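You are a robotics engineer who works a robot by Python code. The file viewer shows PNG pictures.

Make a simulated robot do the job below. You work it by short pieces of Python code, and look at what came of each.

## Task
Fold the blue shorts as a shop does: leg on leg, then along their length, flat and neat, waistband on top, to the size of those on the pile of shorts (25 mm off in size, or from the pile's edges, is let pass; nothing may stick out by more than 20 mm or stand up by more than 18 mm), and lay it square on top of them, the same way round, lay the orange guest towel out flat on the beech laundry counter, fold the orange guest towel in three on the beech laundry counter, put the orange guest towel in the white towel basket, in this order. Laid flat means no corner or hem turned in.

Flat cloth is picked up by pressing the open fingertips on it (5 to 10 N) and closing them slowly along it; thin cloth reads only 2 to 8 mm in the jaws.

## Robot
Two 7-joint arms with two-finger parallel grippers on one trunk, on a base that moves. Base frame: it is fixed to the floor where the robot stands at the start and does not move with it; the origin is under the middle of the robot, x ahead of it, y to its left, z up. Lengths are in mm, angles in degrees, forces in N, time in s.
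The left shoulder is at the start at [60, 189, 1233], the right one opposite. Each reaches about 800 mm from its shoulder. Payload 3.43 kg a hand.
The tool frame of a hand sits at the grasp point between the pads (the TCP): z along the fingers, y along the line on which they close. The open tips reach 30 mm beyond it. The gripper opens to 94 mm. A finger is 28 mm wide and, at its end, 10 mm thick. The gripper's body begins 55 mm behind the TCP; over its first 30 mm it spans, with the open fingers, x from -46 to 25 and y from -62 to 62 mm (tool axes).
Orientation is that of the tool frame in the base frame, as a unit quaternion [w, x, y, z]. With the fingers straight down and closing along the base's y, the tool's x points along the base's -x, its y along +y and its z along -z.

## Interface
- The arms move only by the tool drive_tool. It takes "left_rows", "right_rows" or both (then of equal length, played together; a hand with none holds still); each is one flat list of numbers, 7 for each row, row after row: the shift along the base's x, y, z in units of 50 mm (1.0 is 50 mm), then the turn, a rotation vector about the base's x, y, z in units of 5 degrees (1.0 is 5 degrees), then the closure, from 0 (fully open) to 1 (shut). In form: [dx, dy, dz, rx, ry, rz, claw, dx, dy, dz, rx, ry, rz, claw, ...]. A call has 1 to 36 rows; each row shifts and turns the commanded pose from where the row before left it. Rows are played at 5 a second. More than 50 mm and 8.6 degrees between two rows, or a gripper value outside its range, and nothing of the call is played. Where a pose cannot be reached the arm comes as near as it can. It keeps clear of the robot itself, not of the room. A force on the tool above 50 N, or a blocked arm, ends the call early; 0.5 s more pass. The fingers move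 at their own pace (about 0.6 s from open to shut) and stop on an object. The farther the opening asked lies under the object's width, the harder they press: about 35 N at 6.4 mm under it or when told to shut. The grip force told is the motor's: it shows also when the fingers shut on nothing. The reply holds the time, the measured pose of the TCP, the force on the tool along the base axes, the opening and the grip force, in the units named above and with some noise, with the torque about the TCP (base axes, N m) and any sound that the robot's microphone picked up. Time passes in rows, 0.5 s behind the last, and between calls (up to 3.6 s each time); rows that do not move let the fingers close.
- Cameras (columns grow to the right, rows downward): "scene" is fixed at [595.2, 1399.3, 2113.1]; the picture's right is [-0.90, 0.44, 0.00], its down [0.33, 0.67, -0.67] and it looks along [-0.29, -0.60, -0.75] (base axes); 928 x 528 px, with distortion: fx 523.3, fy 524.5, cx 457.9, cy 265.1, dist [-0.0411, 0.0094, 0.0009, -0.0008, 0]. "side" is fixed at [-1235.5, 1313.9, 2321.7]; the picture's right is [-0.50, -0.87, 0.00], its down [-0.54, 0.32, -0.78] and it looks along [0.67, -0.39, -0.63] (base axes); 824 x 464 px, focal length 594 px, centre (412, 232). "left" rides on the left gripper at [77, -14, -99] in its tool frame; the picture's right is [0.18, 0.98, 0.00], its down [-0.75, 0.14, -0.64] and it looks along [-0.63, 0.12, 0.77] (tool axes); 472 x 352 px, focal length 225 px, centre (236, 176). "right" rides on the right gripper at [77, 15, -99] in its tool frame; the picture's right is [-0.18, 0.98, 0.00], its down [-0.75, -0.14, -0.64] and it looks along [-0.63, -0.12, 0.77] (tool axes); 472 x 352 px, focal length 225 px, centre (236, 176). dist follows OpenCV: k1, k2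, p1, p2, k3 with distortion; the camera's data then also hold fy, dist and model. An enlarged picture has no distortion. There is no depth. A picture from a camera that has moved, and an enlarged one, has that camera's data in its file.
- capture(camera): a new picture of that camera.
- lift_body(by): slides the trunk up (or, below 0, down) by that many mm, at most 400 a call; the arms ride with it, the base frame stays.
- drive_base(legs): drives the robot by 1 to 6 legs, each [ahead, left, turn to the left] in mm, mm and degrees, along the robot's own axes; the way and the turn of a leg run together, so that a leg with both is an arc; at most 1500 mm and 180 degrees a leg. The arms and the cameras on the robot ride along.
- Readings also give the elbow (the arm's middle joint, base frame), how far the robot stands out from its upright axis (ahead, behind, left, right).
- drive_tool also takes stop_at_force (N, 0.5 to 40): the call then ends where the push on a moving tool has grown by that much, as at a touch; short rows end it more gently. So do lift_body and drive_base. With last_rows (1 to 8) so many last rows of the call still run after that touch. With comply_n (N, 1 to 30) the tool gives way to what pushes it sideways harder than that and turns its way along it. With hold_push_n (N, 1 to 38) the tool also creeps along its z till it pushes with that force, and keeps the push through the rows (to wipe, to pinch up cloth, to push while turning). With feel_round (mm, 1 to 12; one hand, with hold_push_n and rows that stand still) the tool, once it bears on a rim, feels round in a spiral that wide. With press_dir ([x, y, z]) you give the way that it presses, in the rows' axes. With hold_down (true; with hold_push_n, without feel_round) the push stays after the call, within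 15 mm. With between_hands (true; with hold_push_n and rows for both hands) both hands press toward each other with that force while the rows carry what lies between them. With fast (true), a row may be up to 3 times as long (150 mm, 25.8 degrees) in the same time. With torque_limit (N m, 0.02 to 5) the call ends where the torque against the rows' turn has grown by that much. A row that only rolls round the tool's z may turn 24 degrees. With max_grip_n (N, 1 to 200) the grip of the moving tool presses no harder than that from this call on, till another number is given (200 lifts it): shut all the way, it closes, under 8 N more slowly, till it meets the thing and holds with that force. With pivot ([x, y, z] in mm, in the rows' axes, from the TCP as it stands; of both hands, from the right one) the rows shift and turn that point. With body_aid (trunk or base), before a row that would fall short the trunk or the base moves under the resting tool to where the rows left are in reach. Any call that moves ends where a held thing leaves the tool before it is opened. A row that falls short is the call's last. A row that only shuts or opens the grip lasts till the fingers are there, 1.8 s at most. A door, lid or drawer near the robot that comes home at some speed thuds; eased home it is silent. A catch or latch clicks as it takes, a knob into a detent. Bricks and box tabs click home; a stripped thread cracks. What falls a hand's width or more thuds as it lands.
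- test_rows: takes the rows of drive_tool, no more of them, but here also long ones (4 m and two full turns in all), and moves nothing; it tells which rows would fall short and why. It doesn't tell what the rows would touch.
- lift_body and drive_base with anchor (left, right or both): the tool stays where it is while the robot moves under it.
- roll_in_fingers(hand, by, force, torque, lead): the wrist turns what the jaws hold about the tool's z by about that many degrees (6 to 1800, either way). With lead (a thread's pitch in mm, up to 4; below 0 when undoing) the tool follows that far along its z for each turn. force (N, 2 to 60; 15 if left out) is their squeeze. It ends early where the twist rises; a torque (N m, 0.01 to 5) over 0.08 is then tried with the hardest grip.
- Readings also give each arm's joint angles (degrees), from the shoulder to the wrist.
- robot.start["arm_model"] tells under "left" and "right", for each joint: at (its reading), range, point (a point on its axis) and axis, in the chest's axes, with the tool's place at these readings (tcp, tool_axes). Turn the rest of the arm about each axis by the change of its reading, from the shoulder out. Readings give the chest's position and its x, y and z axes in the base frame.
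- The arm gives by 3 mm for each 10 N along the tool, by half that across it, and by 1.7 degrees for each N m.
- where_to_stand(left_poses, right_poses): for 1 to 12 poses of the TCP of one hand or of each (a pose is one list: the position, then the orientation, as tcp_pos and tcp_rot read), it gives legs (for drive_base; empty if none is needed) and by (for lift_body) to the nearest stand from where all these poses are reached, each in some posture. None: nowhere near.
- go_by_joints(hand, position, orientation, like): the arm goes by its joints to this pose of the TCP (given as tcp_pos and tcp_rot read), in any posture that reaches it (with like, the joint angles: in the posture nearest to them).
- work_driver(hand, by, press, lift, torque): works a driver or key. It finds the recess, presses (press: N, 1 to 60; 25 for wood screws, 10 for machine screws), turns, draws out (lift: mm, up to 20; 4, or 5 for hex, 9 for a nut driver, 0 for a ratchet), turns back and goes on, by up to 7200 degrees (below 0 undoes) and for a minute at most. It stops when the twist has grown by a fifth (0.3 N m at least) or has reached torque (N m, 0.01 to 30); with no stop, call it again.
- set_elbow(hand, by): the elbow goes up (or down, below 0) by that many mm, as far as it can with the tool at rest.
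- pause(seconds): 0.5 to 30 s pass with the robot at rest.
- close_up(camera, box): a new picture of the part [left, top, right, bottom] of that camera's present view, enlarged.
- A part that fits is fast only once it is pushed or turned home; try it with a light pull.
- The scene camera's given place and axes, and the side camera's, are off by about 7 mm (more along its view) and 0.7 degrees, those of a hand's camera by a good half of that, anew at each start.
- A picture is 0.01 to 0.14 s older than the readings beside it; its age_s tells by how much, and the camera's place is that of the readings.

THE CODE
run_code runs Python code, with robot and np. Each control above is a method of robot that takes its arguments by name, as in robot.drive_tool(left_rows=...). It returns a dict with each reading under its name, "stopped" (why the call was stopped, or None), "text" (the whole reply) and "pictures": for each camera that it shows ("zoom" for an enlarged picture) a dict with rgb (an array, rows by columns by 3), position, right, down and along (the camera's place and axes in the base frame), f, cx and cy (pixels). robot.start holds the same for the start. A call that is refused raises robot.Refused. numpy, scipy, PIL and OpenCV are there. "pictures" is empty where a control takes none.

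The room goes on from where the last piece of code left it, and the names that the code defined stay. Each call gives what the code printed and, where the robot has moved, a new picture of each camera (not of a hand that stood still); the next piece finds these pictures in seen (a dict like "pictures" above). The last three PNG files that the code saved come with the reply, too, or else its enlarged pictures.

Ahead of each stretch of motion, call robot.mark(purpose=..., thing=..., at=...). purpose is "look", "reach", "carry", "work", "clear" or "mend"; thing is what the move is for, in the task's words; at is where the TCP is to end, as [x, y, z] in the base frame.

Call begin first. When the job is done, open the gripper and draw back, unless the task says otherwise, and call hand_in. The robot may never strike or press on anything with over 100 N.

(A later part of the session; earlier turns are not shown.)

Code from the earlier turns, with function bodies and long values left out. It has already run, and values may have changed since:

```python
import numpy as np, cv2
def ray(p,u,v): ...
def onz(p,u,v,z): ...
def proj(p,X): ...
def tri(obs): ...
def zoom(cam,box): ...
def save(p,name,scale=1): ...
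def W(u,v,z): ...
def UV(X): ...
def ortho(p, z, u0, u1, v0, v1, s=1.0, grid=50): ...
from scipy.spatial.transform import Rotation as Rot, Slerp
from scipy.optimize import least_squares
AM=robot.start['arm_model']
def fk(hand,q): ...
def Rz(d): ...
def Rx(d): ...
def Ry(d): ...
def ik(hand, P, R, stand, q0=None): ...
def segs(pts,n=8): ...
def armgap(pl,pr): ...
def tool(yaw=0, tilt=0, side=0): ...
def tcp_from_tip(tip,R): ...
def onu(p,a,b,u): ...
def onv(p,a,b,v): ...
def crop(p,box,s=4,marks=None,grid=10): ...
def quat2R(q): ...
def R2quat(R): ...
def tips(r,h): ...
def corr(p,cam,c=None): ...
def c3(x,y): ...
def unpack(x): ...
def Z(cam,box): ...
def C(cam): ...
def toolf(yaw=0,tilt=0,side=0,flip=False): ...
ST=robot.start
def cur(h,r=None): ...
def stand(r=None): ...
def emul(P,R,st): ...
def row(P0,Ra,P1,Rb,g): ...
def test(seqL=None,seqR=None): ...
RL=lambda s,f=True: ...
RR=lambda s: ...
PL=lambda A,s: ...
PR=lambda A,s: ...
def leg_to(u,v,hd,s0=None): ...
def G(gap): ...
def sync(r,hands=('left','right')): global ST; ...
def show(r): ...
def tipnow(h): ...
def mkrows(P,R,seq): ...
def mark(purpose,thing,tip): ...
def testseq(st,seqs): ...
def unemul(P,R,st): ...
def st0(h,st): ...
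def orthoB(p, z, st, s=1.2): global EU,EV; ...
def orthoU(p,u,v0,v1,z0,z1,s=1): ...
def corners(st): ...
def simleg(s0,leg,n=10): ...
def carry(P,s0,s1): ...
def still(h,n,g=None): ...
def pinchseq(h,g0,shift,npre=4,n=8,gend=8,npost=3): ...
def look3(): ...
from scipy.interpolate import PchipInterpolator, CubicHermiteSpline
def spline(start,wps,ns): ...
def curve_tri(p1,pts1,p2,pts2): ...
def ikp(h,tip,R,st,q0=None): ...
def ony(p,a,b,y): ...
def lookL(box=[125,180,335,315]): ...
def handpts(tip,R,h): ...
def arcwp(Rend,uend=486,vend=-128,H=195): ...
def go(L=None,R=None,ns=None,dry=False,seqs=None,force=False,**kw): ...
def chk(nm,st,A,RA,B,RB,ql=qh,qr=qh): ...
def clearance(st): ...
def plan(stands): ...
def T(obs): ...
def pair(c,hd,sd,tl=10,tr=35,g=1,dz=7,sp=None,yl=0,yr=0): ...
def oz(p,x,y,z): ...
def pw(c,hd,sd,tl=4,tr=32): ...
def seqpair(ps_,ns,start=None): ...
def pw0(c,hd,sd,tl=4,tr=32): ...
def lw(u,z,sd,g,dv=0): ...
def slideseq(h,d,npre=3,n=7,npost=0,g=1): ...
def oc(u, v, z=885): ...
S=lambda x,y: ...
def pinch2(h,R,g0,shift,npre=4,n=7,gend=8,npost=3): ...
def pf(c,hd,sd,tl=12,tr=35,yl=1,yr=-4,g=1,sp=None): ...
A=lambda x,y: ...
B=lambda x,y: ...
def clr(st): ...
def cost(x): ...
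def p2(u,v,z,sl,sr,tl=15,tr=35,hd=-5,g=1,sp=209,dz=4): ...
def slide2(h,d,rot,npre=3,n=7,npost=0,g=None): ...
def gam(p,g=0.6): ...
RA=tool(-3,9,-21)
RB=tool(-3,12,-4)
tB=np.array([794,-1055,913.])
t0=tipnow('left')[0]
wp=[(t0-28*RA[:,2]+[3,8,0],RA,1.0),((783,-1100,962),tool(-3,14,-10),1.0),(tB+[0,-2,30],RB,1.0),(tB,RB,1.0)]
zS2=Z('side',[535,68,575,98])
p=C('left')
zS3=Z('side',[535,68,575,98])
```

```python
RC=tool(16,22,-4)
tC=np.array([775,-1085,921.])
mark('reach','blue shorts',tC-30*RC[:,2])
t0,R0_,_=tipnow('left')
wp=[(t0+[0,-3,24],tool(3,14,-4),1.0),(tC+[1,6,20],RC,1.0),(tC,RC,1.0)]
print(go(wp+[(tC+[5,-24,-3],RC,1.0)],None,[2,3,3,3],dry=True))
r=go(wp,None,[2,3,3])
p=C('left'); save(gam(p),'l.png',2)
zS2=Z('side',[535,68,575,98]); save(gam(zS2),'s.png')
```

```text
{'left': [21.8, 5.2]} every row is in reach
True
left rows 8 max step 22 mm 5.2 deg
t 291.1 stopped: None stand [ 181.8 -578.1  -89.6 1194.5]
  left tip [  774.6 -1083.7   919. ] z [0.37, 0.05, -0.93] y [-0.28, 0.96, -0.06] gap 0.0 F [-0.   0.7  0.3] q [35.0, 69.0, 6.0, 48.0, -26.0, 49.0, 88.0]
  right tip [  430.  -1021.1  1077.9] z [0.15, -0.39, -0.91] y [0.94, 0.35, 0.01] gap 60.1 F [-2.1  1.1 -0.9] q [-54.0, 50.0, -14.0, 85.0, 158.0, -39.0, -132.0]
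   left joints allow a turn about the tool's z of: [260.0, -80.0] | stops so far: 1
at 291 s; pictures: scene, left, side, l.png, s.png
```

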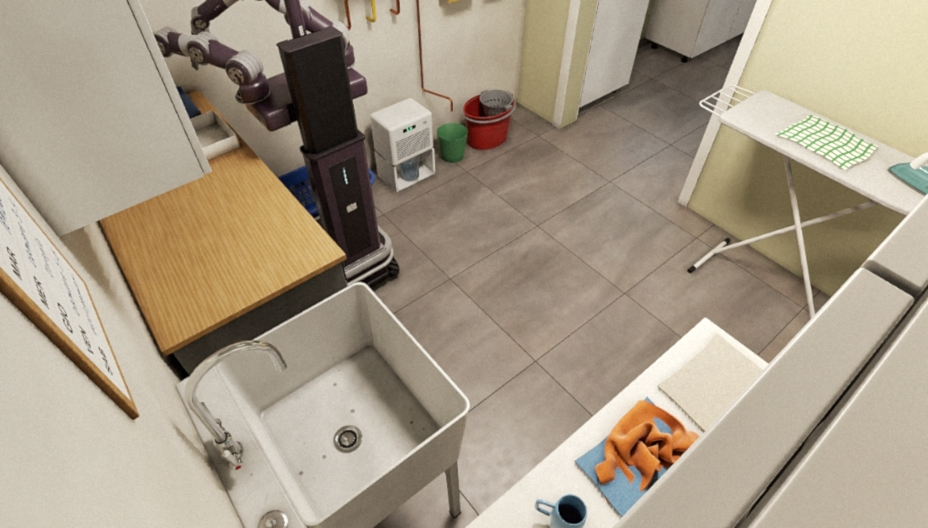

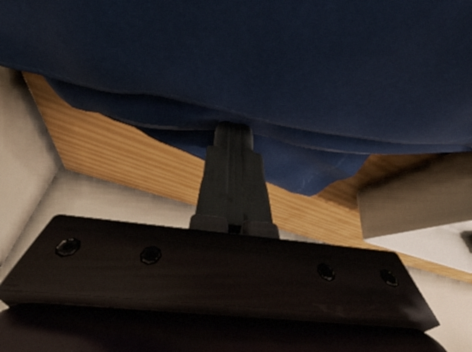

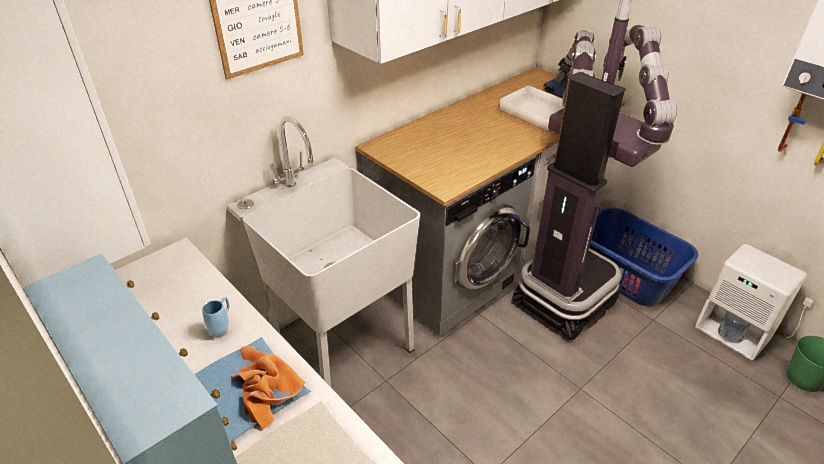

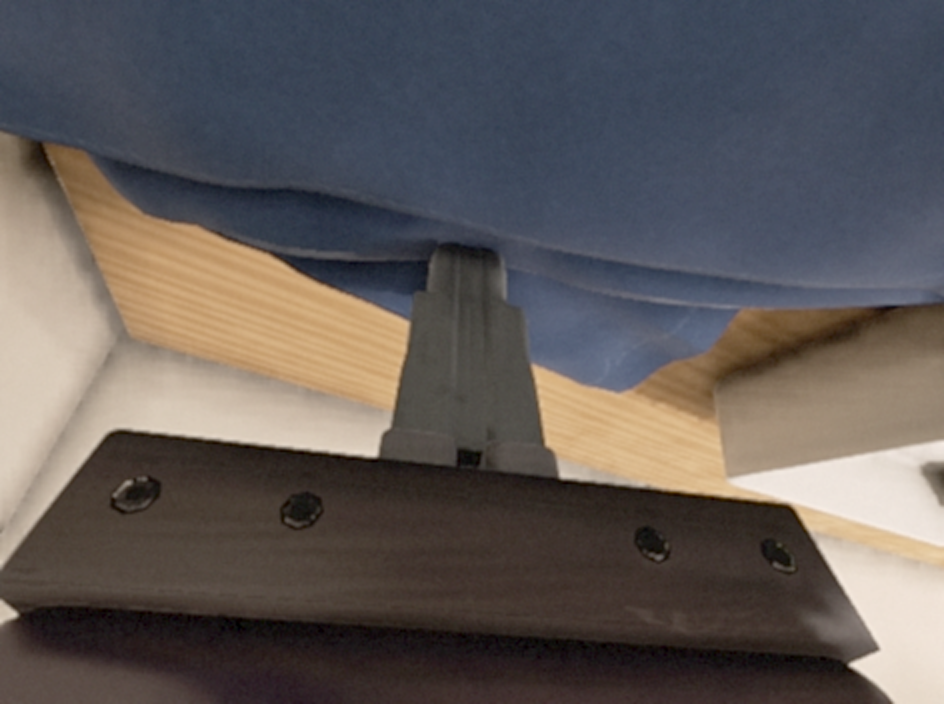

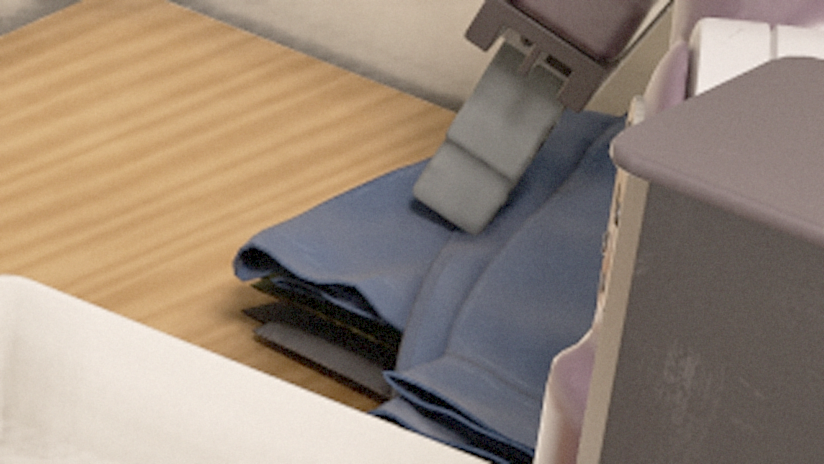

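```python
mark('work','blue shorts',tC-30*RC[:,2]+[4,-24,-3])
r=go(seqs={'left':slide2('left',(4,-25,0),-3,npre=3,n=7)},hold_push_n=5,press_dir=[0,0,-1])
p=C('left'); save(gam(p),'l.png',2)
zS3=Z('side',[535,68,575,98]); save(gam(zS3),'s.png')
```

```text
left rows 10 max step 4 mm 0.5 deg
t 293.5 stopped: None stand [ 181.8 -578.1  -89.6 1194.6]
  left tip [  778.1 -1107.9   915.9] z [0.37, 0.03, -0.93] y [-0.23, 0.97, -0.06] gap 0.0 F [-0.6  3.7  4.8] q [34.0, 77.0, 1.0, 39.0, -24.0, 54.0, 83.0]
  right tip [  429.6 -1020.9  1078. ] z [0.15, -0.39, -0.91] y [0.94, 0.35, 0.01] gap 60.1 F [-2.1  1.  -1. ] q [-54.0, 50.0, -14.0, 85.0, 159.0, -39.0, -132.0]
   left joints allow a turn about the tool's z of: [250.0, -90.0] | stops so far: 1
at 293 s; pictures: scene, left, side, l.png, s.png
```

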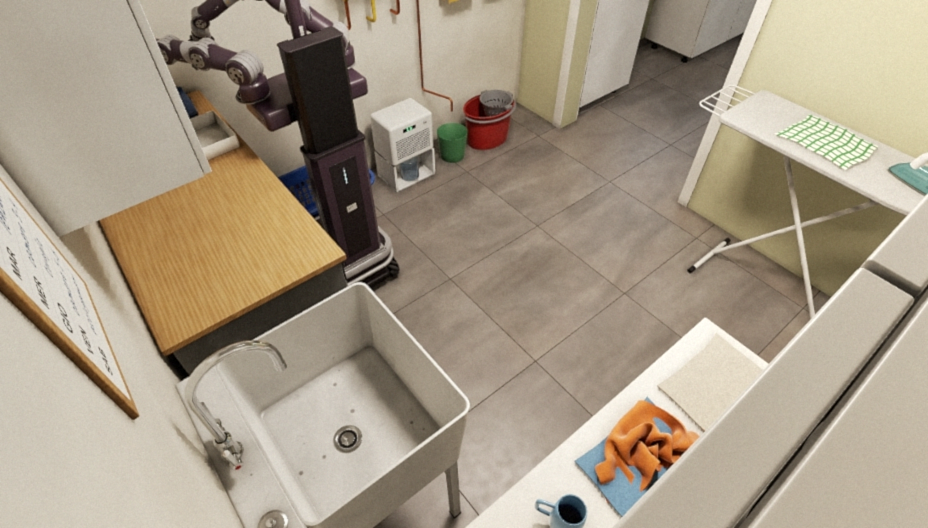

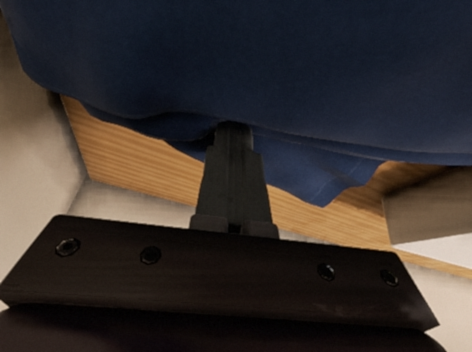

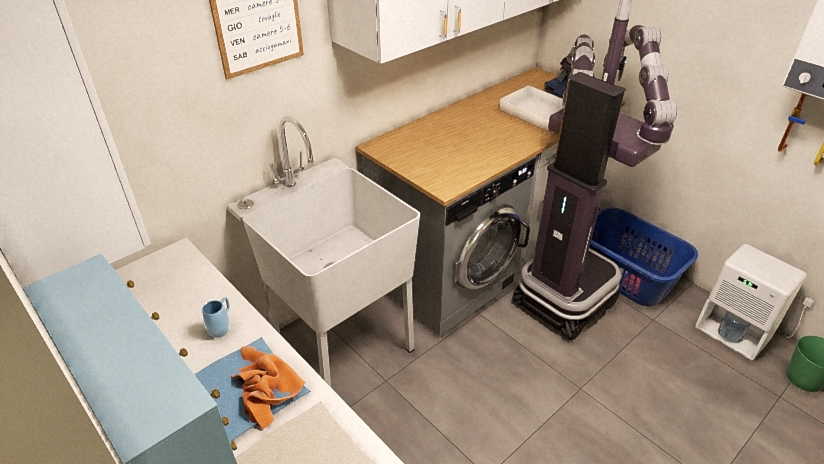

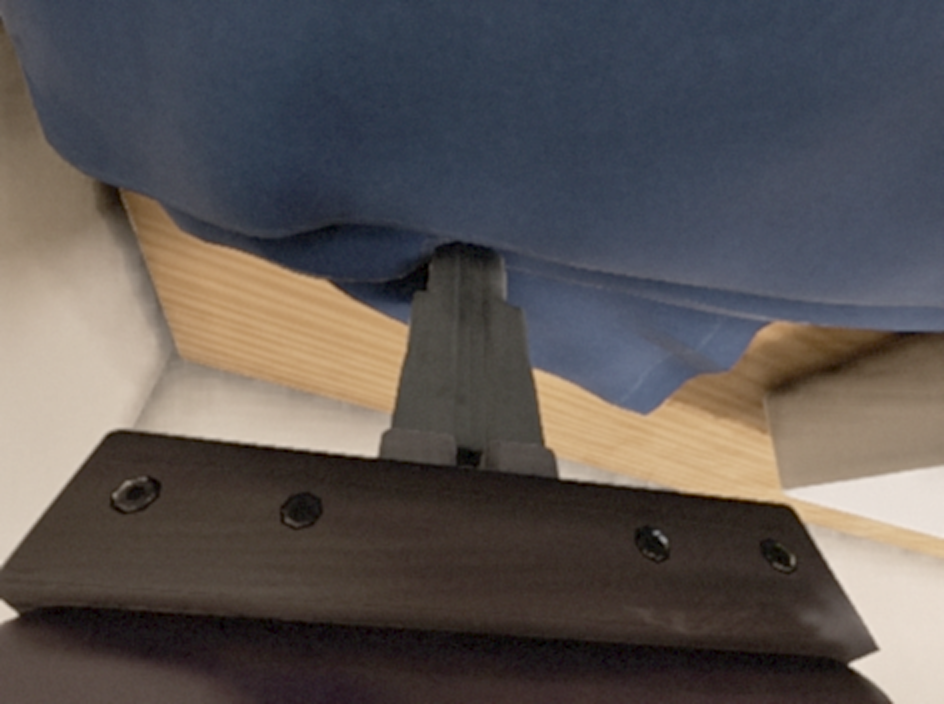

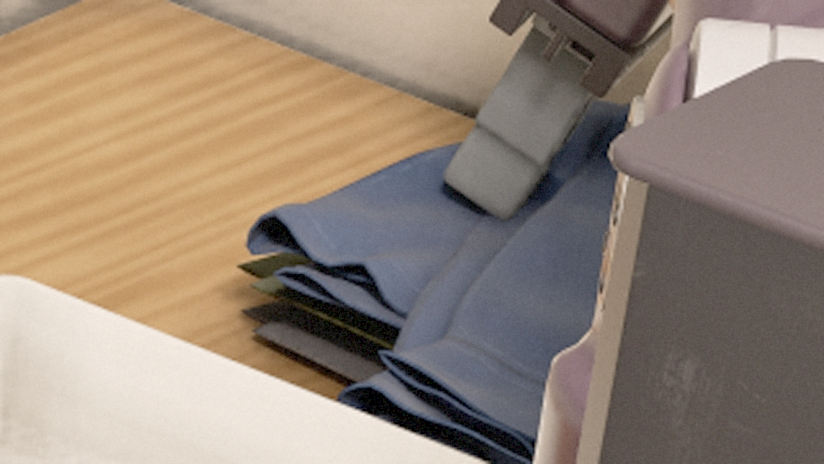

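```python
for nm,a,b in [('low',(366,412),(338,400)),('top',(383,372),(378,351)),('hem',(234,268),(248,245))]:
    print(nm,[ (oz(zS2,*a,z).round().tolist(),oz(zS3,*b,z).round().tolist()) for z in (920,930)])
print('hem corner',T([(p,323,206),(zS3,248,245)]))
pp=C('right'); save(gam(pp),'r.png',2)
zC1=Z('scene',[160,70,230,130]); save(gam(zC1),'c.png')
```

```text
low [([701.0, -935.0, 920.0], [713.0, -935.0, 920.0]), ([689.0, -918.0, 930.0], [701.0, -918.0, 930.0])]
top [([715.0, -964.0, 920.0], [726.0, -976.0, 920.0]), ([704.0, -946.0, 930.0], [715.0, -958.0, 930.0])]
hem [([800.0, -991.0, 920.0], [808.0, -1009.0, 920.0]), ([788.0, -973.0, 930.0], [796.0, -991.0, 930.0])]
hem corner (array([  807.8, -1006.7,   924.2]), [3.2, 3.2])
at 293 s; pictures: r.png, c.png
```

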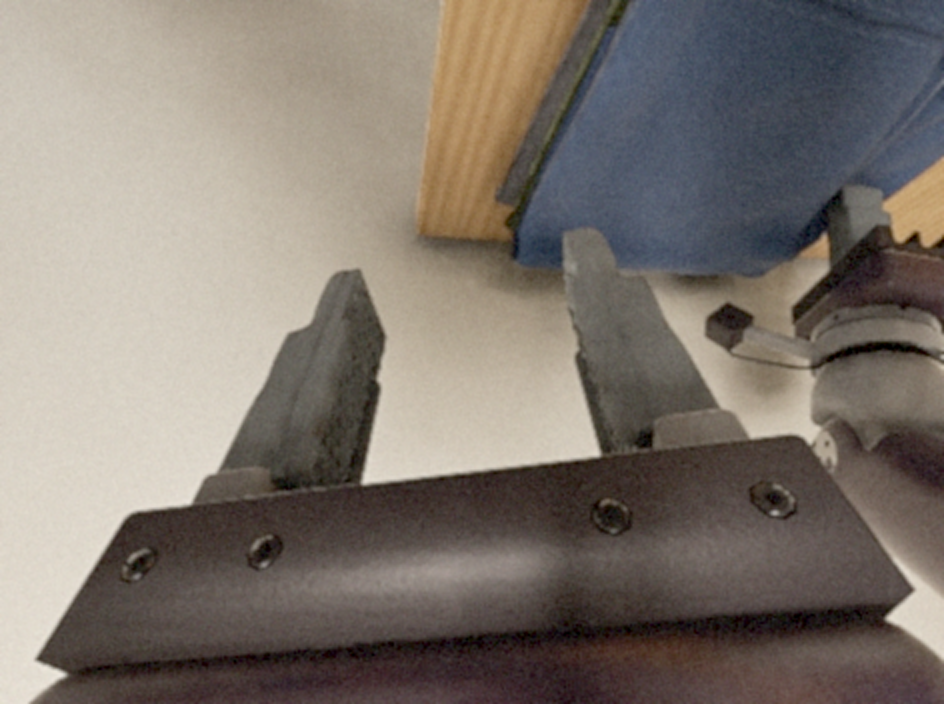

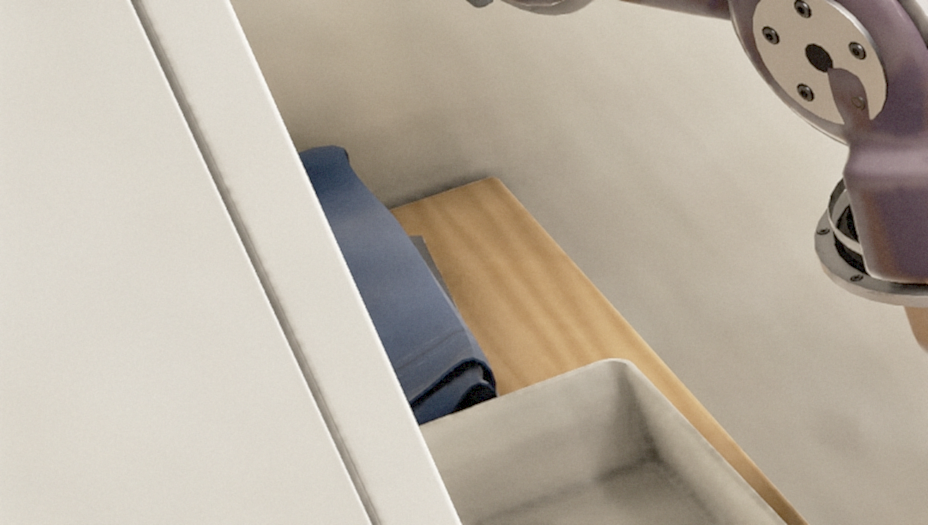

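```python
RB=tool(-3,9,-5)
tB=np.array([799,-1046,913.])
mark('reach','blue shorts',tB-30*RB[:,2])
t0,R0_,_=tipnow('left')
wp=[(t0+[-2,4,26],tool(8,21,-5),1.0),(tB+[-4,-6,34],RB,1.0),(tB,RB,1.0)]
print(go(wp+[(tB+[-4,18,-3],RB,1.0)],None,[2,3,4,3],dry=True))
r=go(wp,None,[2,3,4])
mark('work','blue shorts',tB-30*RB[:,2]+[-4,19,-3])
r=go(seqs={'left':slide2('left',(-4,19,0),0,npre=3,n=6)},hold_push_n=6,press_dir=[0,0,-1])
p=C('left'); save(gam(p),'l.png',2)
zS4=Z('side',[535,68,575,98]); save(gam(zS4),'s.png')
```

```text
{'left': [26.6, 5.7]} every row is in reach
True
left rows 9 max step 27 mm 5.7 deg
t 295.7 stopped: None stand [ 181.8 -578.1  -89.6 1194.6]
  left tip [  798.9 -1046.8   911.8] z [0.15, -0.1, -0.98] y [0.05, 0.99, -0.09] gap 0.0 F [0.7 0.2 3. ] q [46.0, 67.0, 6.0, 52.0, -3.0, 45.0, 44.0]
  right tip [  429.7 -1021.2  1077.8] z [0.15, -0.39, -0.91] y [0.94, 0.35, 0.01] gap 60.1 F [-2.   1.  -0.8] q [-54.0, 50.0, -14.0, 85.0, 159.0, -39.0, -132.0]
   left joints allow a turn about the tool's z of: [210.0, -120.0] | stops so far: 1
left rows 9 max step 4 mm 0.0 deg
t 297.9 stopped: None stand [ 181.9 -578.2  -89.6 1194.5]
  left tip [  795.3 -1029.9   911.8] z [0.15, -0.1, -0.98] y [0.05, 0.99, -0.1] gap 0.0 F [ 0.8 -3.9  6.3] q [47.0, 62.0, 9.0, 58.0, -2.0, 40.0, 43.0]
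  right tip [  429.7 -1021.4  1077.7] z [0.15, -0.39, -0.91] y [0.94, 0.35, 0.01] gap 60.1 F [-2.1  1.1 -0.9] q [-54.0, 50.0, -14.0, 85.0, 159.0, -39.0, -132.0]
   left joints allow a turn about the tool's z of: [210.0, -130.0] | stops so far: 1
at 298 s; pictures: scene, left, side, l.png, s.png
```

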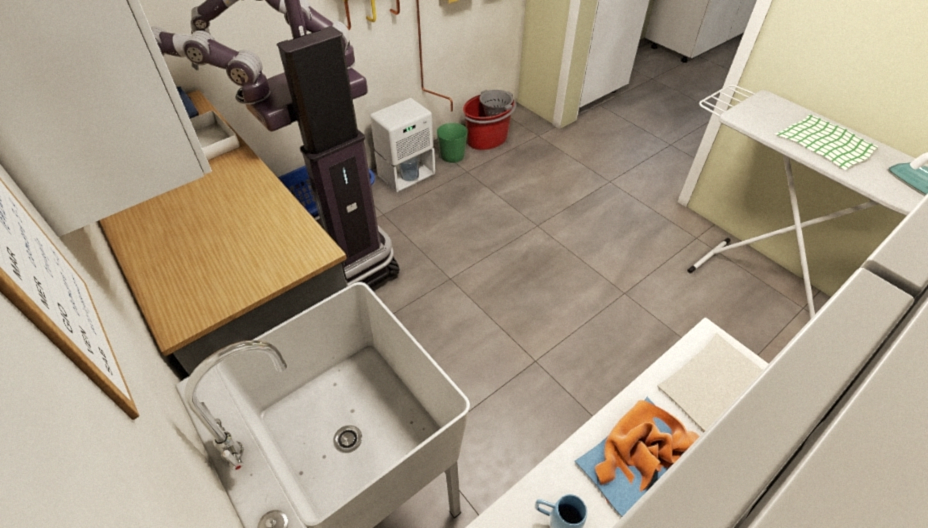

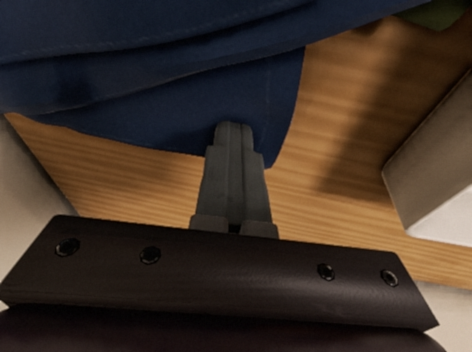

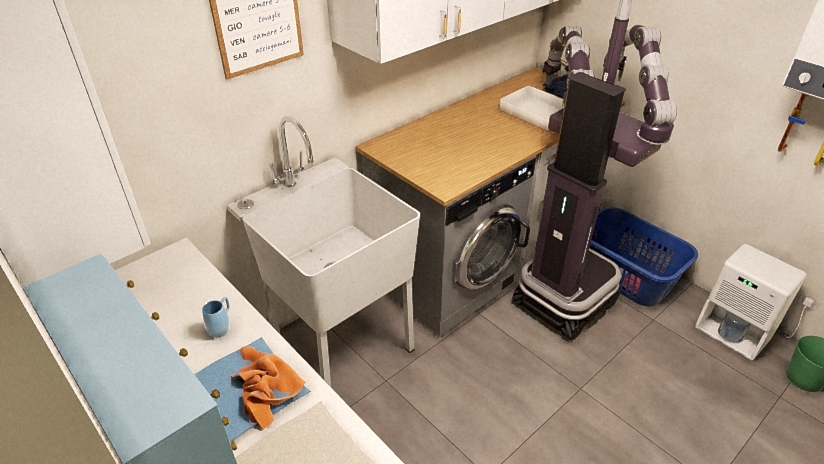

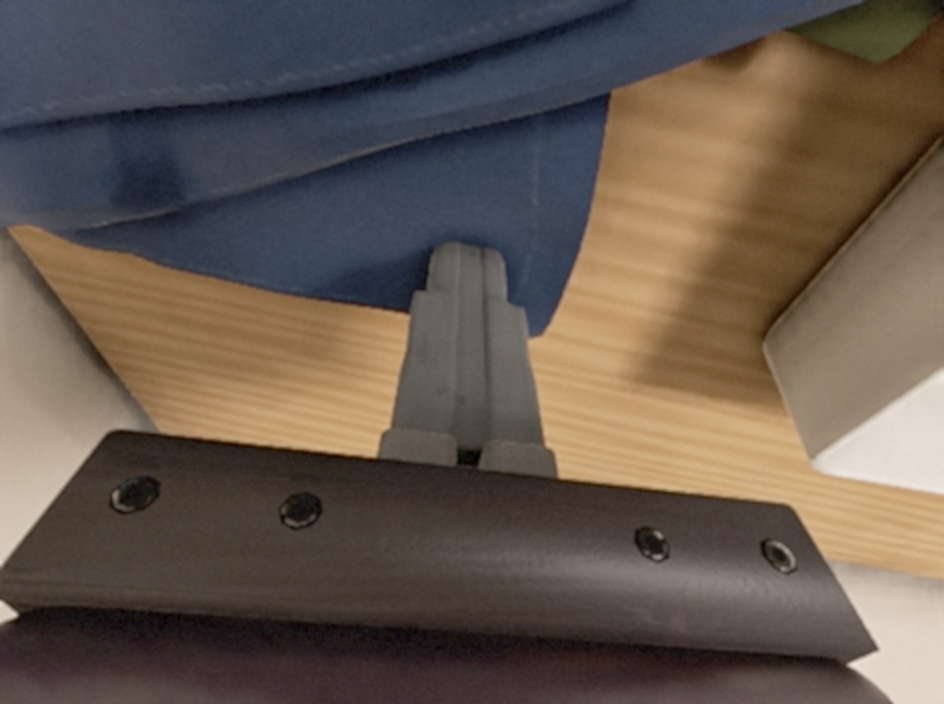

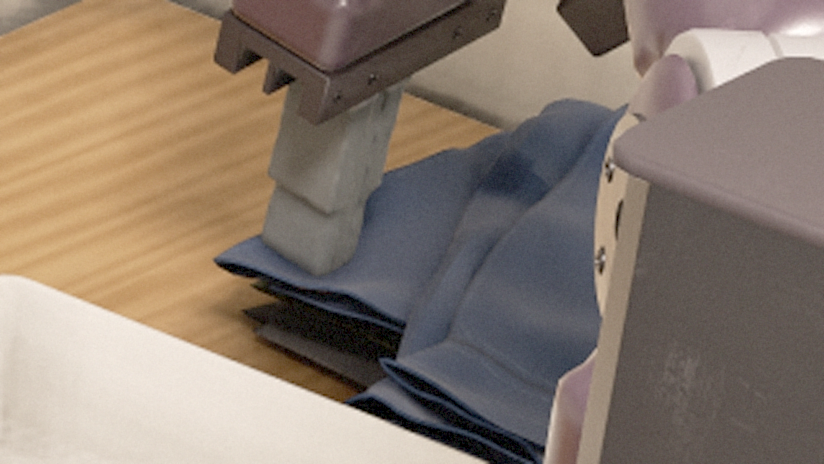

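```python
t0,R0_,_=tipnow('left')
RD=tool(-3,9,-20)
Lp=[(t0+[-3,-8,26],tool(-3,10,-7),1.0),((776,-1090,932),tool(-3,13,-12),1.0),((773,-1125,922),tool(-3,12,-15),1.0),((768,-1186,919),RD,1.0)]
Rp=[((470,-985,1065),tool(-76,20,0),G(55)),((520,-945,1045),tool(-82,14,0),G(50)),((550,-930,1030),tool(-86,10,0),G(46)),((565,-925,1020),tool(-88,8,0),G(44))]
print(go(Lp,Rp,[2,3,3,7],dry=True))
for nm,w in (('L',Lp[-1]),('R',Rp[-1])): print(nm,handpts(w[0],w[1],'left' if nm=='L' else 'right'))
print(UV(ST['left_elbow']),UV(ST['right_elbow']))
```

```text
{'left': [21.2, 1.9], 'right': [30.6, 4.0]} left hand would fall short: row 6, 7 (row 6: the arm would meet the other arm; short by 6.0 mm and 0.0 degrees; another posture of the arm reaches the last pose; with body_aid the robot looks for a place from which the rows are in reach)
right hand would fall short: row 4, 5, 6, 7, 8 (row 4: joint 5 at its end (1 is at the shoulder); short by 17.0 mm and 2.0 degrees; no clear posture reaches the last pose from here; it does with the base 71.0 mm ahead and 71.0 to the left and the trunk moved by 150.0; it does with the tool turned by [7.0, -29.0, 4.0] degrees about the base axes; with body_aid the robot looks for a place from which the rows are in reach)
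False
L {'cam': array([  673., -1155.,  1032.]), 'body+': array([  734., -1110.,   977.]), 'body+2': array([  729., -1204.,  1011.]), 'body-': array([  804., -1110.,   988.]), 'body-2': array([  799., -1203.,  1022.]), 'wrist': array([  735., -1105.,  1137.])}
R {'cam': array([ 577., -830., 1137.]), 'body+': array([ 614., -887., 1101.]), 'body+2': array([ 514., -890., 1101.]), 'body-': array([ 616., -957., 1111.]), 'body-2': array([ 516., -960., 1111.]), 'wrist': array([ 564., -892., 1253.])}
[ 589.2 -844.5 1288. ] [ 190.4 -780.8 1403.2]
at 298 s; pictures: scene, side
```

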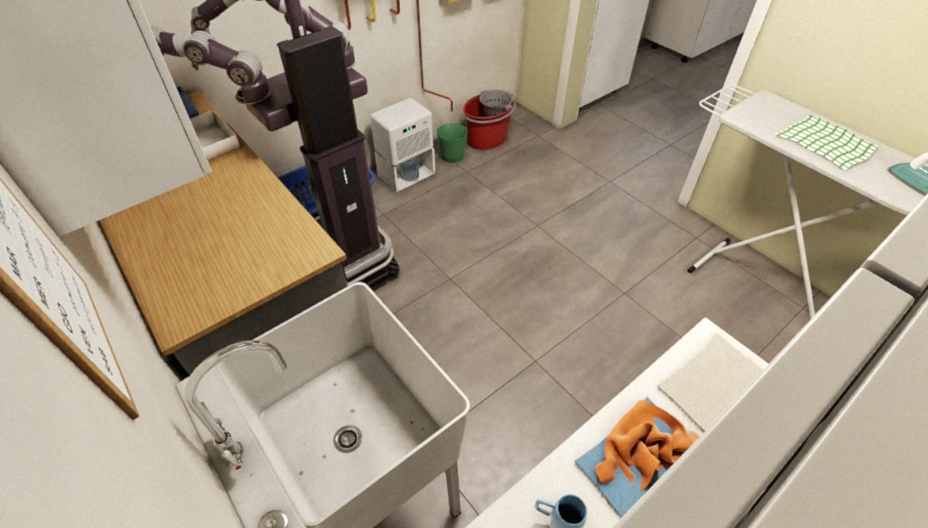

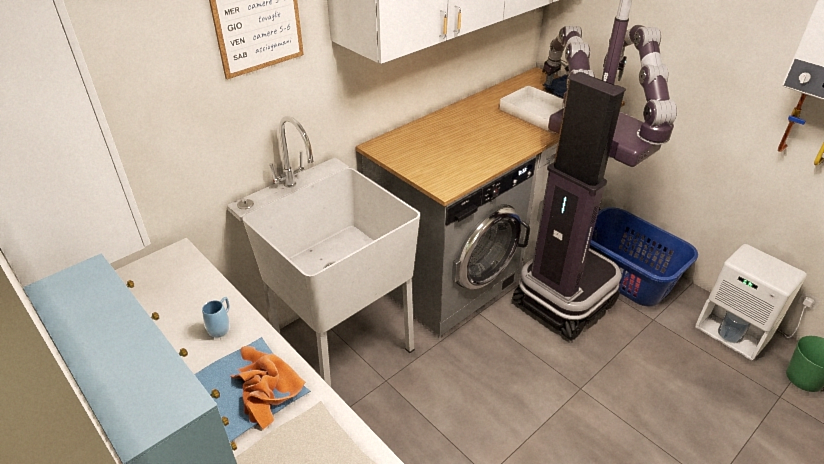

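```python
print(AM['right']['range'], AM['left']['range'])
for nm,Rp in {
 'a':[((380,-1010,1090),tool(-72,28,0),G(60)),((300,-1000,1105),tool(-78,32,0),G(60)),((230,-985,1115),tool(-84,32,0),G(60)),((130,-950,1120),tool(-90,25,0),G(60))],
 'b':[((390,-1020,1090),tool(-62,34,0),G(60)),((320,-1020,1110),tool(-60,50,0),G(60)),((240,-1000,1115),tool(-70,45,0),G(60)),((130,-950,1120),tool(-85,20,0),G(60))],
}.items():
    print(nm,go(Lp,Rp,[2,3,3,7],dry=True))
    q=np.array(ST['right_joint angles'])
    for w in Rp:
        e,q,pts=ikp('right',np.array(w[0],float),w[1],stand(),q); print(round(e,1),q.round())
```

```text
[[-129.0, 129.0], [-18.0, 155.0], [-26.0, 95.0], [2.0, 147.0], [-164.0, 164.0], [-115.0, 55.0], [-172.0, 172.0]] [[-129.0, 129.0], [-18.0, 155.0], [-26.0, 95.0], [2.0, 147.0], [-164.0, 164.0], [-115.0, 55.0], [-172.0, 172.0]]
{'left': [21.2, 1.9], 'right': [29.6, 2.4]} every row is in reach
a True
0.0 [ -52.   23.   24.   79.  152.  -34. -125.]
0.0 [ -49.    8.   29.   95.  137.  -28. -108.]
0.0 [ -45.   -3.   32.  106.  134.  -28. -103.]
0.0 [ -32.  -16.   31.  118.  152.  -29. -125.]
{'left': [21.2, 1.9], 'right': [28.3, 5.9]} every row is in reach
b True
0.0 [ -51.   21.   25.   83.  145.  -23. -127.]
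0.0 [-46.   5.  32. 106.  45. -18. -33.]
0.0 [-42.  -6.  34. 115.  71. -17. -53.]
0.3 [ -29.    3.    1.  132.  162.  -27. -141.]
at 298 s; pictures: scene, side
```

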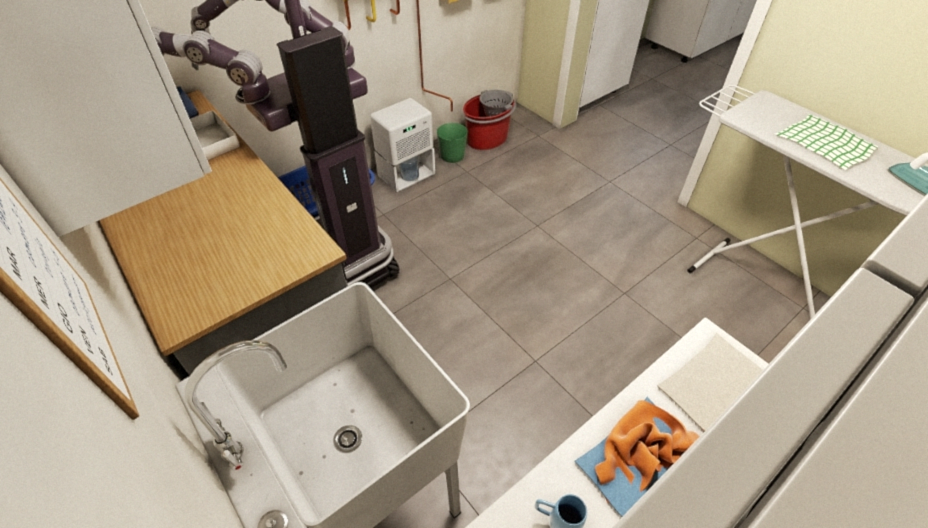

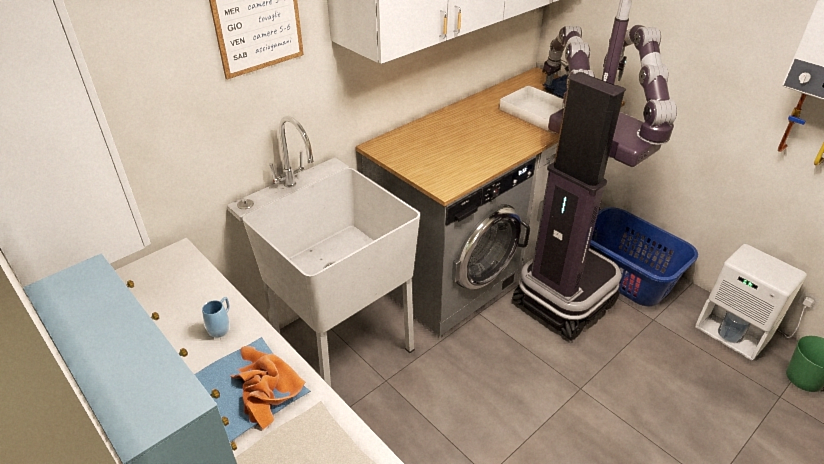

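```python
Rp=[((390,-1020,1090),tool(-60,35,0),G(60)),((330,-1015,1105),tool(-56,48,0),G(60)),((250,-1000,1115),tool(-52,44,0),G(60)),((110,-960,1115),tool(-58,14,0),G(60))]
print(go(Lp,Rp,[2,3,3,7],dry=True))
seq=spline(tipnow('right'),Rp,[2,3,3,7])
q=np.array(ST['right_joint angles'],float)
def ik2(hand,P,R,st,q0,wj=0.05):
    Cc=Rz(st[2]); p=Cc.T@(np.array(P)-np.array([st[0],st[1],st[3]])); Rr=Cc.T@R
    m=AM[hand]; lo=np.array(m['range'])[:,0]+2; hi=np.array(m['range'])[:,1]-2
    def f(q):
        a,b,_=fk(hand,q)
        return np.r_[a-p,200*Rot.from_matrix(b@Rr.T).as_rotvec(),wj*(q-q0)*np.array([1,1,2,1,.3,.3,.3])]
    r=least_squares(f,np.clip(q0,lo+.1,hi-.1),bounds=(lo,hi),max_nfev=80)
    return np.linalg.norm(r.fun[:6]),r.x
for P,R,g in seq:
    e,q=ik2('right',P,R,stand(),q); print(round(e,1),q.round())
```

```text
{'left': [21.2, 1.9], 'right': [29.1, 6.9]} every row is in reach
True
0.0 [ -53.   45.  -13.   96.  151.  -28. -129.]
0.0 [ -51.   39.  -12.  107.  137.  -18. -121.]
0.0 [-49.  35. -12. 115. 108. -12. -94.]
0.1 [-48.  32. -11. 122.  61. -12. -50.]
0.0 [-45.  29. -11. 130.  30. -18. -21.]
0.0 [-42.  26. -11. 133.  19. -16. -13.]
0.0 [-38.  22. -11. 137.   4. -14.  -3.]
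0.0 [-33.  19. -11. 140. -14. -13.  10.]
0.0 [-30.  17. -11. 141. -36.  -7.  31.]
0.2 [-27.  15. -11. 141. -98.  -5.  91.]
0.1 [ -24.   13.  -12.  140. -141.  -10.  133.]
0.0 [ -21.   12.  -12.  140. -156.  -15.  146.]
1.7 [ -19.   11.  -12.  139. -162.  -21.  150.]
8.6 [ -16.   12.  -12.  138. -162.  -26.  148.]
17.0 [ -13.   12.  -12.  136. -162.  -30.  147.]
at 298 s; pictures: scene, side
```

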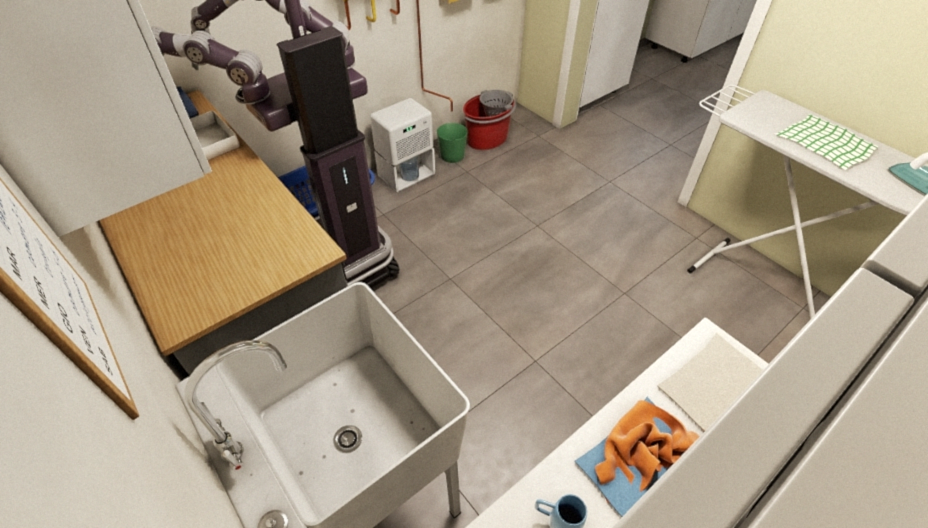

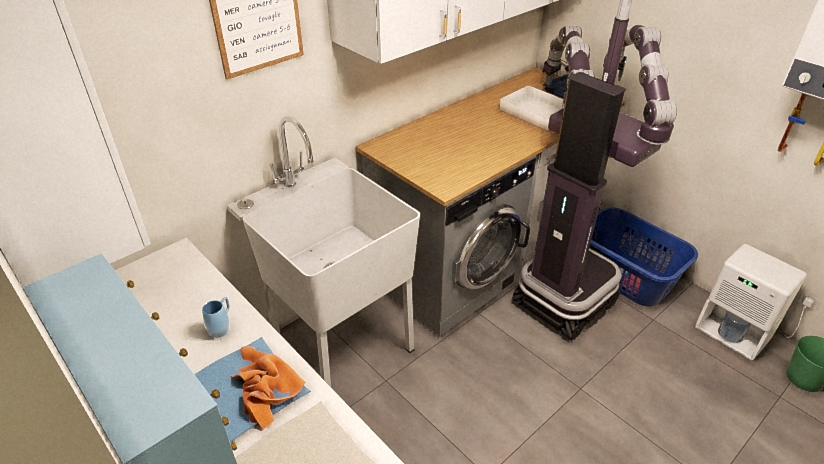

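```python
def fkc(hand,q,st=None):
    st=stand() if st is None else st
    a,b,_=fk(hand,np.array(q,float)); Cc=Rz(st[2]); return Cc@a+np.array([st[0],st[1],st[3]]),Cc@b
def jpath(hand,qs,ns,g):
    q0=np.array(ST[hand+'_joint angles'],float); t=np.r_[0,np.cumsum(ns)]
    f=PchipInterpolator(t,np.vstack([q0]+qs)); P0,R0m=fkc(hand,q0); Pc,Rc=cur(hand); out=[]
    for k in range(1,t[-1]+1):
        P,R=fkc(hand,f(k)); w=1-k/t[-1]
        out.append((P+w*(Pc-P0),R,g))
    return out
sR=jpath('right',[[-42,32,-11,116,80,-22,-62],[-18,18,-8,128,5,-18,-2]],[8,7],G(60))
for P,R,g in sR[::2]: print((P+30*R[:,2]).round(),R[:,2].round(2).tolist(),R[:,1].round(2).tolist())
sL=spline(tipnow('left'),Lp,[2,3,3,7])
print(go(seqs={'left':sL,'right':sR},dry=True))
```

```text
[  409. -1035.  1083.] [0.13, -0.47, -0.87] [0.95, 0.32, -0.03]
[  371. -1060.  1097.] [0.11, -0.59, -0.8] [0.96, 0.26, -0.06]
[  338. -1079.  1113.] [0.13, -0.67, -0.73] [0.97, 0.25, -0.06]
[  308. -1093.  1131.] [0.17, -0.73, -0.66] [0.97, 0.25, -0.04]
[  281. -1106.  1152.] [0.21, -0.77, -0.6] [0.96, 0.27, -0.01]
[  245. -1117.  1170.] [0.23, -0.8, -0.56] [0.96, 0.28, 0.01]
[  202. -1127.  1185.] [0.25, -0.81, -0.53] [0.96, 0.28, 0.02]
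[  153. -1135.  1201.] [0.25, -0.83, -0.5] [0.96, 0.27, 0.03]
{'left': [21.2, 1.9], 'right': [26.4, 5.0]} every row is in reach
True
at 298 s; pictures: scene, side
```

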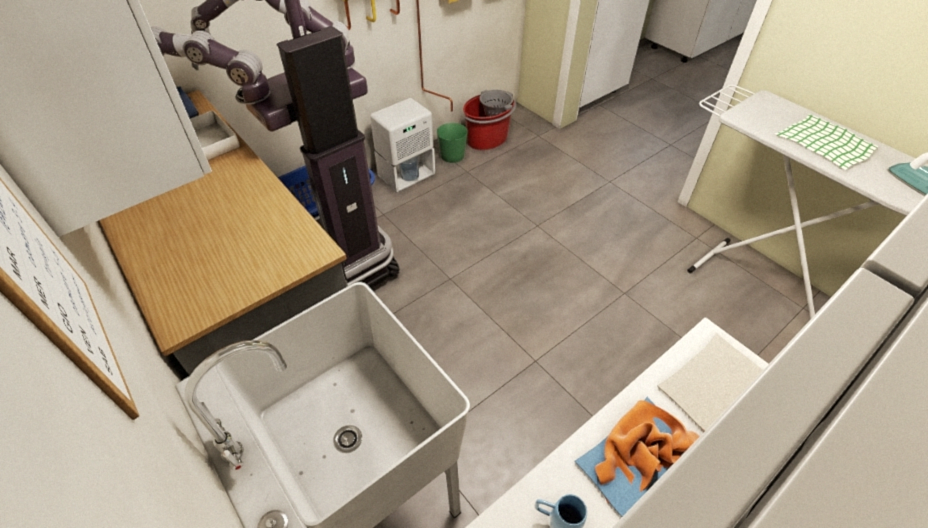

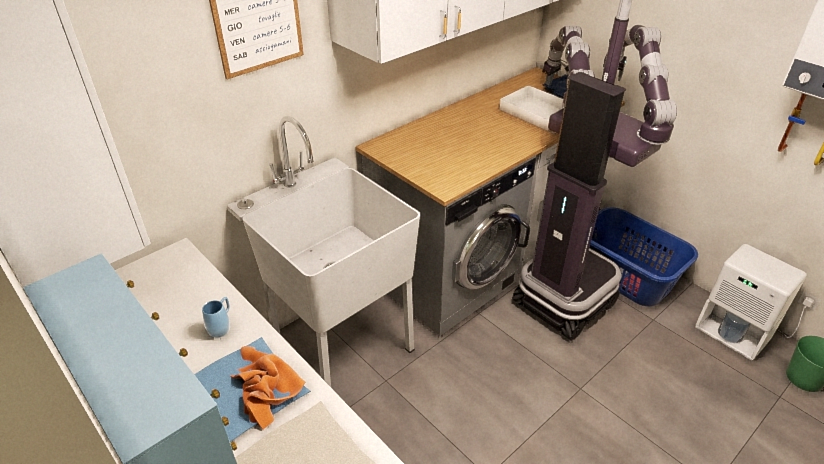

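```python
sR=jpath('right',[[-44,26,-9,116,80,-24,-62],[-22,-4,-2,130,5,-22,-5]],[8,7],G(60))
for P,R,g in sR[::2]: print((P+30*R[:,2]).round(),R[:,2].round(2).tolist(),R[:,1].round(2).tolist())
ok=go(seqs={'left':sL,'right':sR},dry=True)
if ok:
    mark('work','blue shorts',np.array(Lp[-1][0])-30*RD[:,2])
    r=go(seqs={'left':sL,'right':sR})
    p=C('left'); save(gam(p),'l.png',2)
    zS5=Z('side',[535,68,575,98]); save(gam(zS5),'s.png')
```

```text
[  410. -1034.  1083.] [0.13, -0.47, -0.87] [0.95, 0.31, -0.03]
[  375. -1057.  1103.] [0.12, -0.6, -0.79] [0.96, 0.26, -0.06]
[  344. -1074.  1131.] [0.14, -0.69, -0.71] [0.97, 0.25, -0.05]
[  316. -1087.  1165.] [0.19, -0.76, -0.62] [0.97, 0.26, -0.02]
[  289. -1095.  1207.] [0.24, -0.82, -0.52] [0.96, 0.28, 0.0]
[  254. -1100.  1252.] [0.29, -0.86, -0.41] [0.95, 0.31, 0.02]
[  213. -1097.  1298.] [0.32, -0.9, -0.31] [0.94, 0.33, 0.02]
[  170. -1085.  1344.] [0.34, -0.92, -0.21] [0.94, 0.35, -0.01]
{'left': [21.2, 1.9], 'right': [31.4, 5.0]} every row is in reach
left rows 15 max step 21 mm 1.9 deg
right rows 15 max step 31 mm 5.0 deg
t 301.6 stopped: None stand [ 181.9 -578.2  -89.6 1194.5]
  left tip [  767.7 -1183.7   916.3] z [0.14, -0.34, -0.93] y [0.05, 0.94, -0.34] gap 0.0 F [-0.   1.6  1. ] q [38.0, 94.0, -10.0, 21.0, 7.0, 55.0, 48.0]
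  right tip [  170.7 -1085.5  1343.4] z [0.34, -0.92, -0.22] y [0.94, 0.35, -0.01] gap 60.1 F [-4.   2.9 -1.4] q [-23.0, -5.0, -1.0, 129.0, 7.0, -21.0, -7.0]
   left joints allow a turn about the tool's z of: [220.0, -120.0] | right joints allow a turn about the tool's z of: [180.0, -160.0] | stops so far: 1
at 302 s; pictures: scene, right, left, side, l.png, s.png
```

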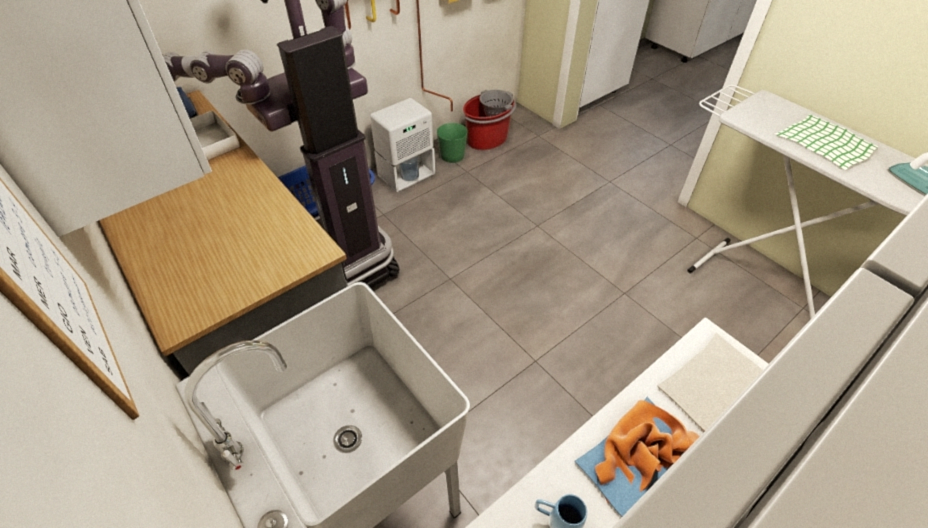

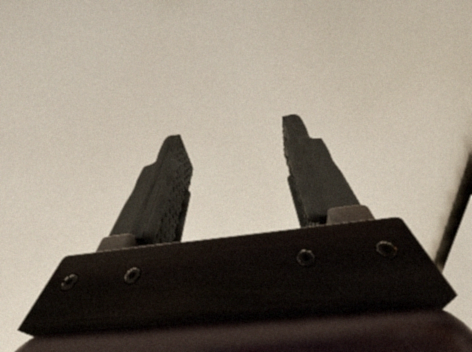

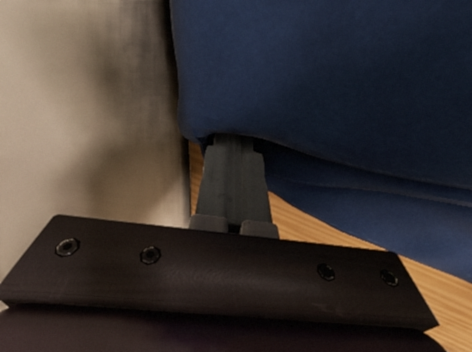

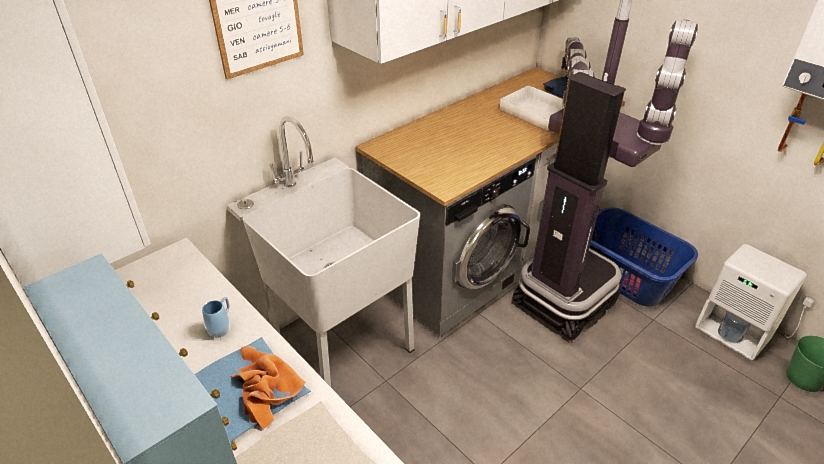

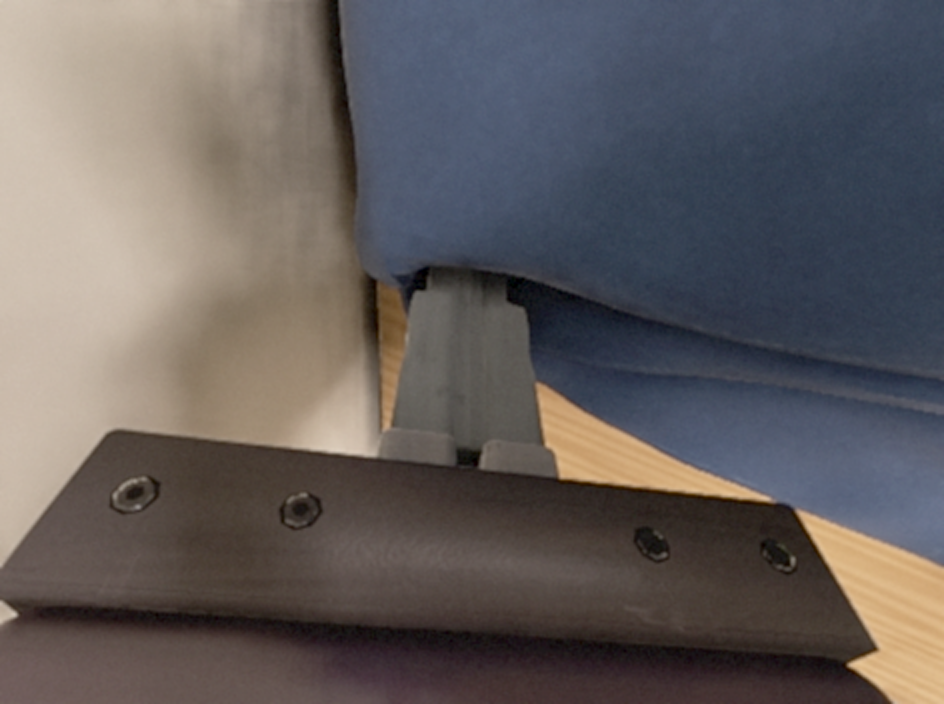

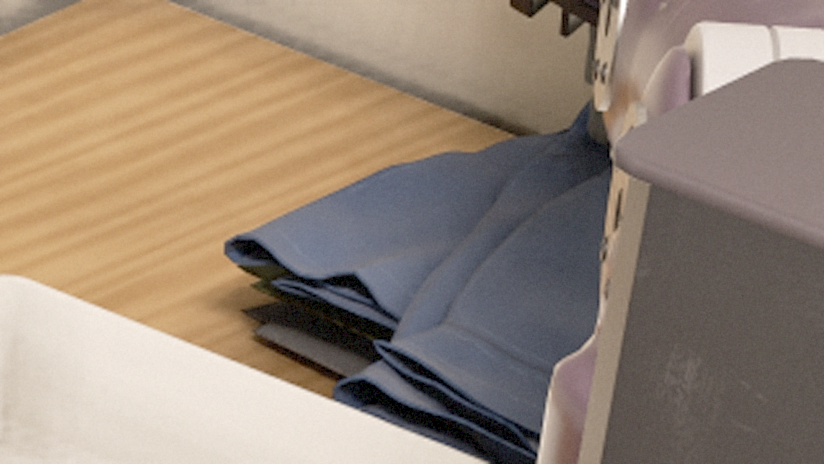

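```python
t0,R0_,_=tipnow('left')
wp=[(t0+[4,10,22],tool(-3,13,-22),1.0),((745,-1120,990),tool(-30,22,-15),G(40)),((690,-1030,1060),tool(-70,12,-4),G(80)),((650,-975,1085),tool(-93,3,0),G(94))]
mark('reach','blue shorts',(650,-975,1115))
r=go(wp,None,[2,5,6,4])
pA=C('left'); save(gam(pA),'l.png',2)
save(gam(ortho(pA,920,470,850,-1250,-880,2.2)),'o.png')
zS5=Z('side',[535,68,575,98]); save(gam(zS5),'s.png')
```

```text
left rows 17 max step 22 mm 7.3 deg
t 305.5 stopped: None stand [ 181.8 -578.1  -89.6 1194. ]
  left tip [ 649.7 -975.2 1084.5] z [-0.0, -0.05, -1.0] y [1.0, -0.05, 0.0] gap 94.0 F [ 0.3 -0.1  0.3] q [41.0, 29.0, 1.0, 96.0, 3.0, 52.0, -45.0]
  right tip [  170.3 -1085.6  1343.5] z [0.34, -0.92, -0.21] y [0.94, 0.35, -0.01] gap 60.1 F [-3.9  2.5 -1.5] q [-23.0, -6.0, 2.0, 127.0, 7.0, -21.0, -7.0]
   left joints allow a turn about the tool's z of: [120.0, -210.0] | stops so far: 1
at 305 s; pictures: scene, left, side, l.png, o.png, s.png
```

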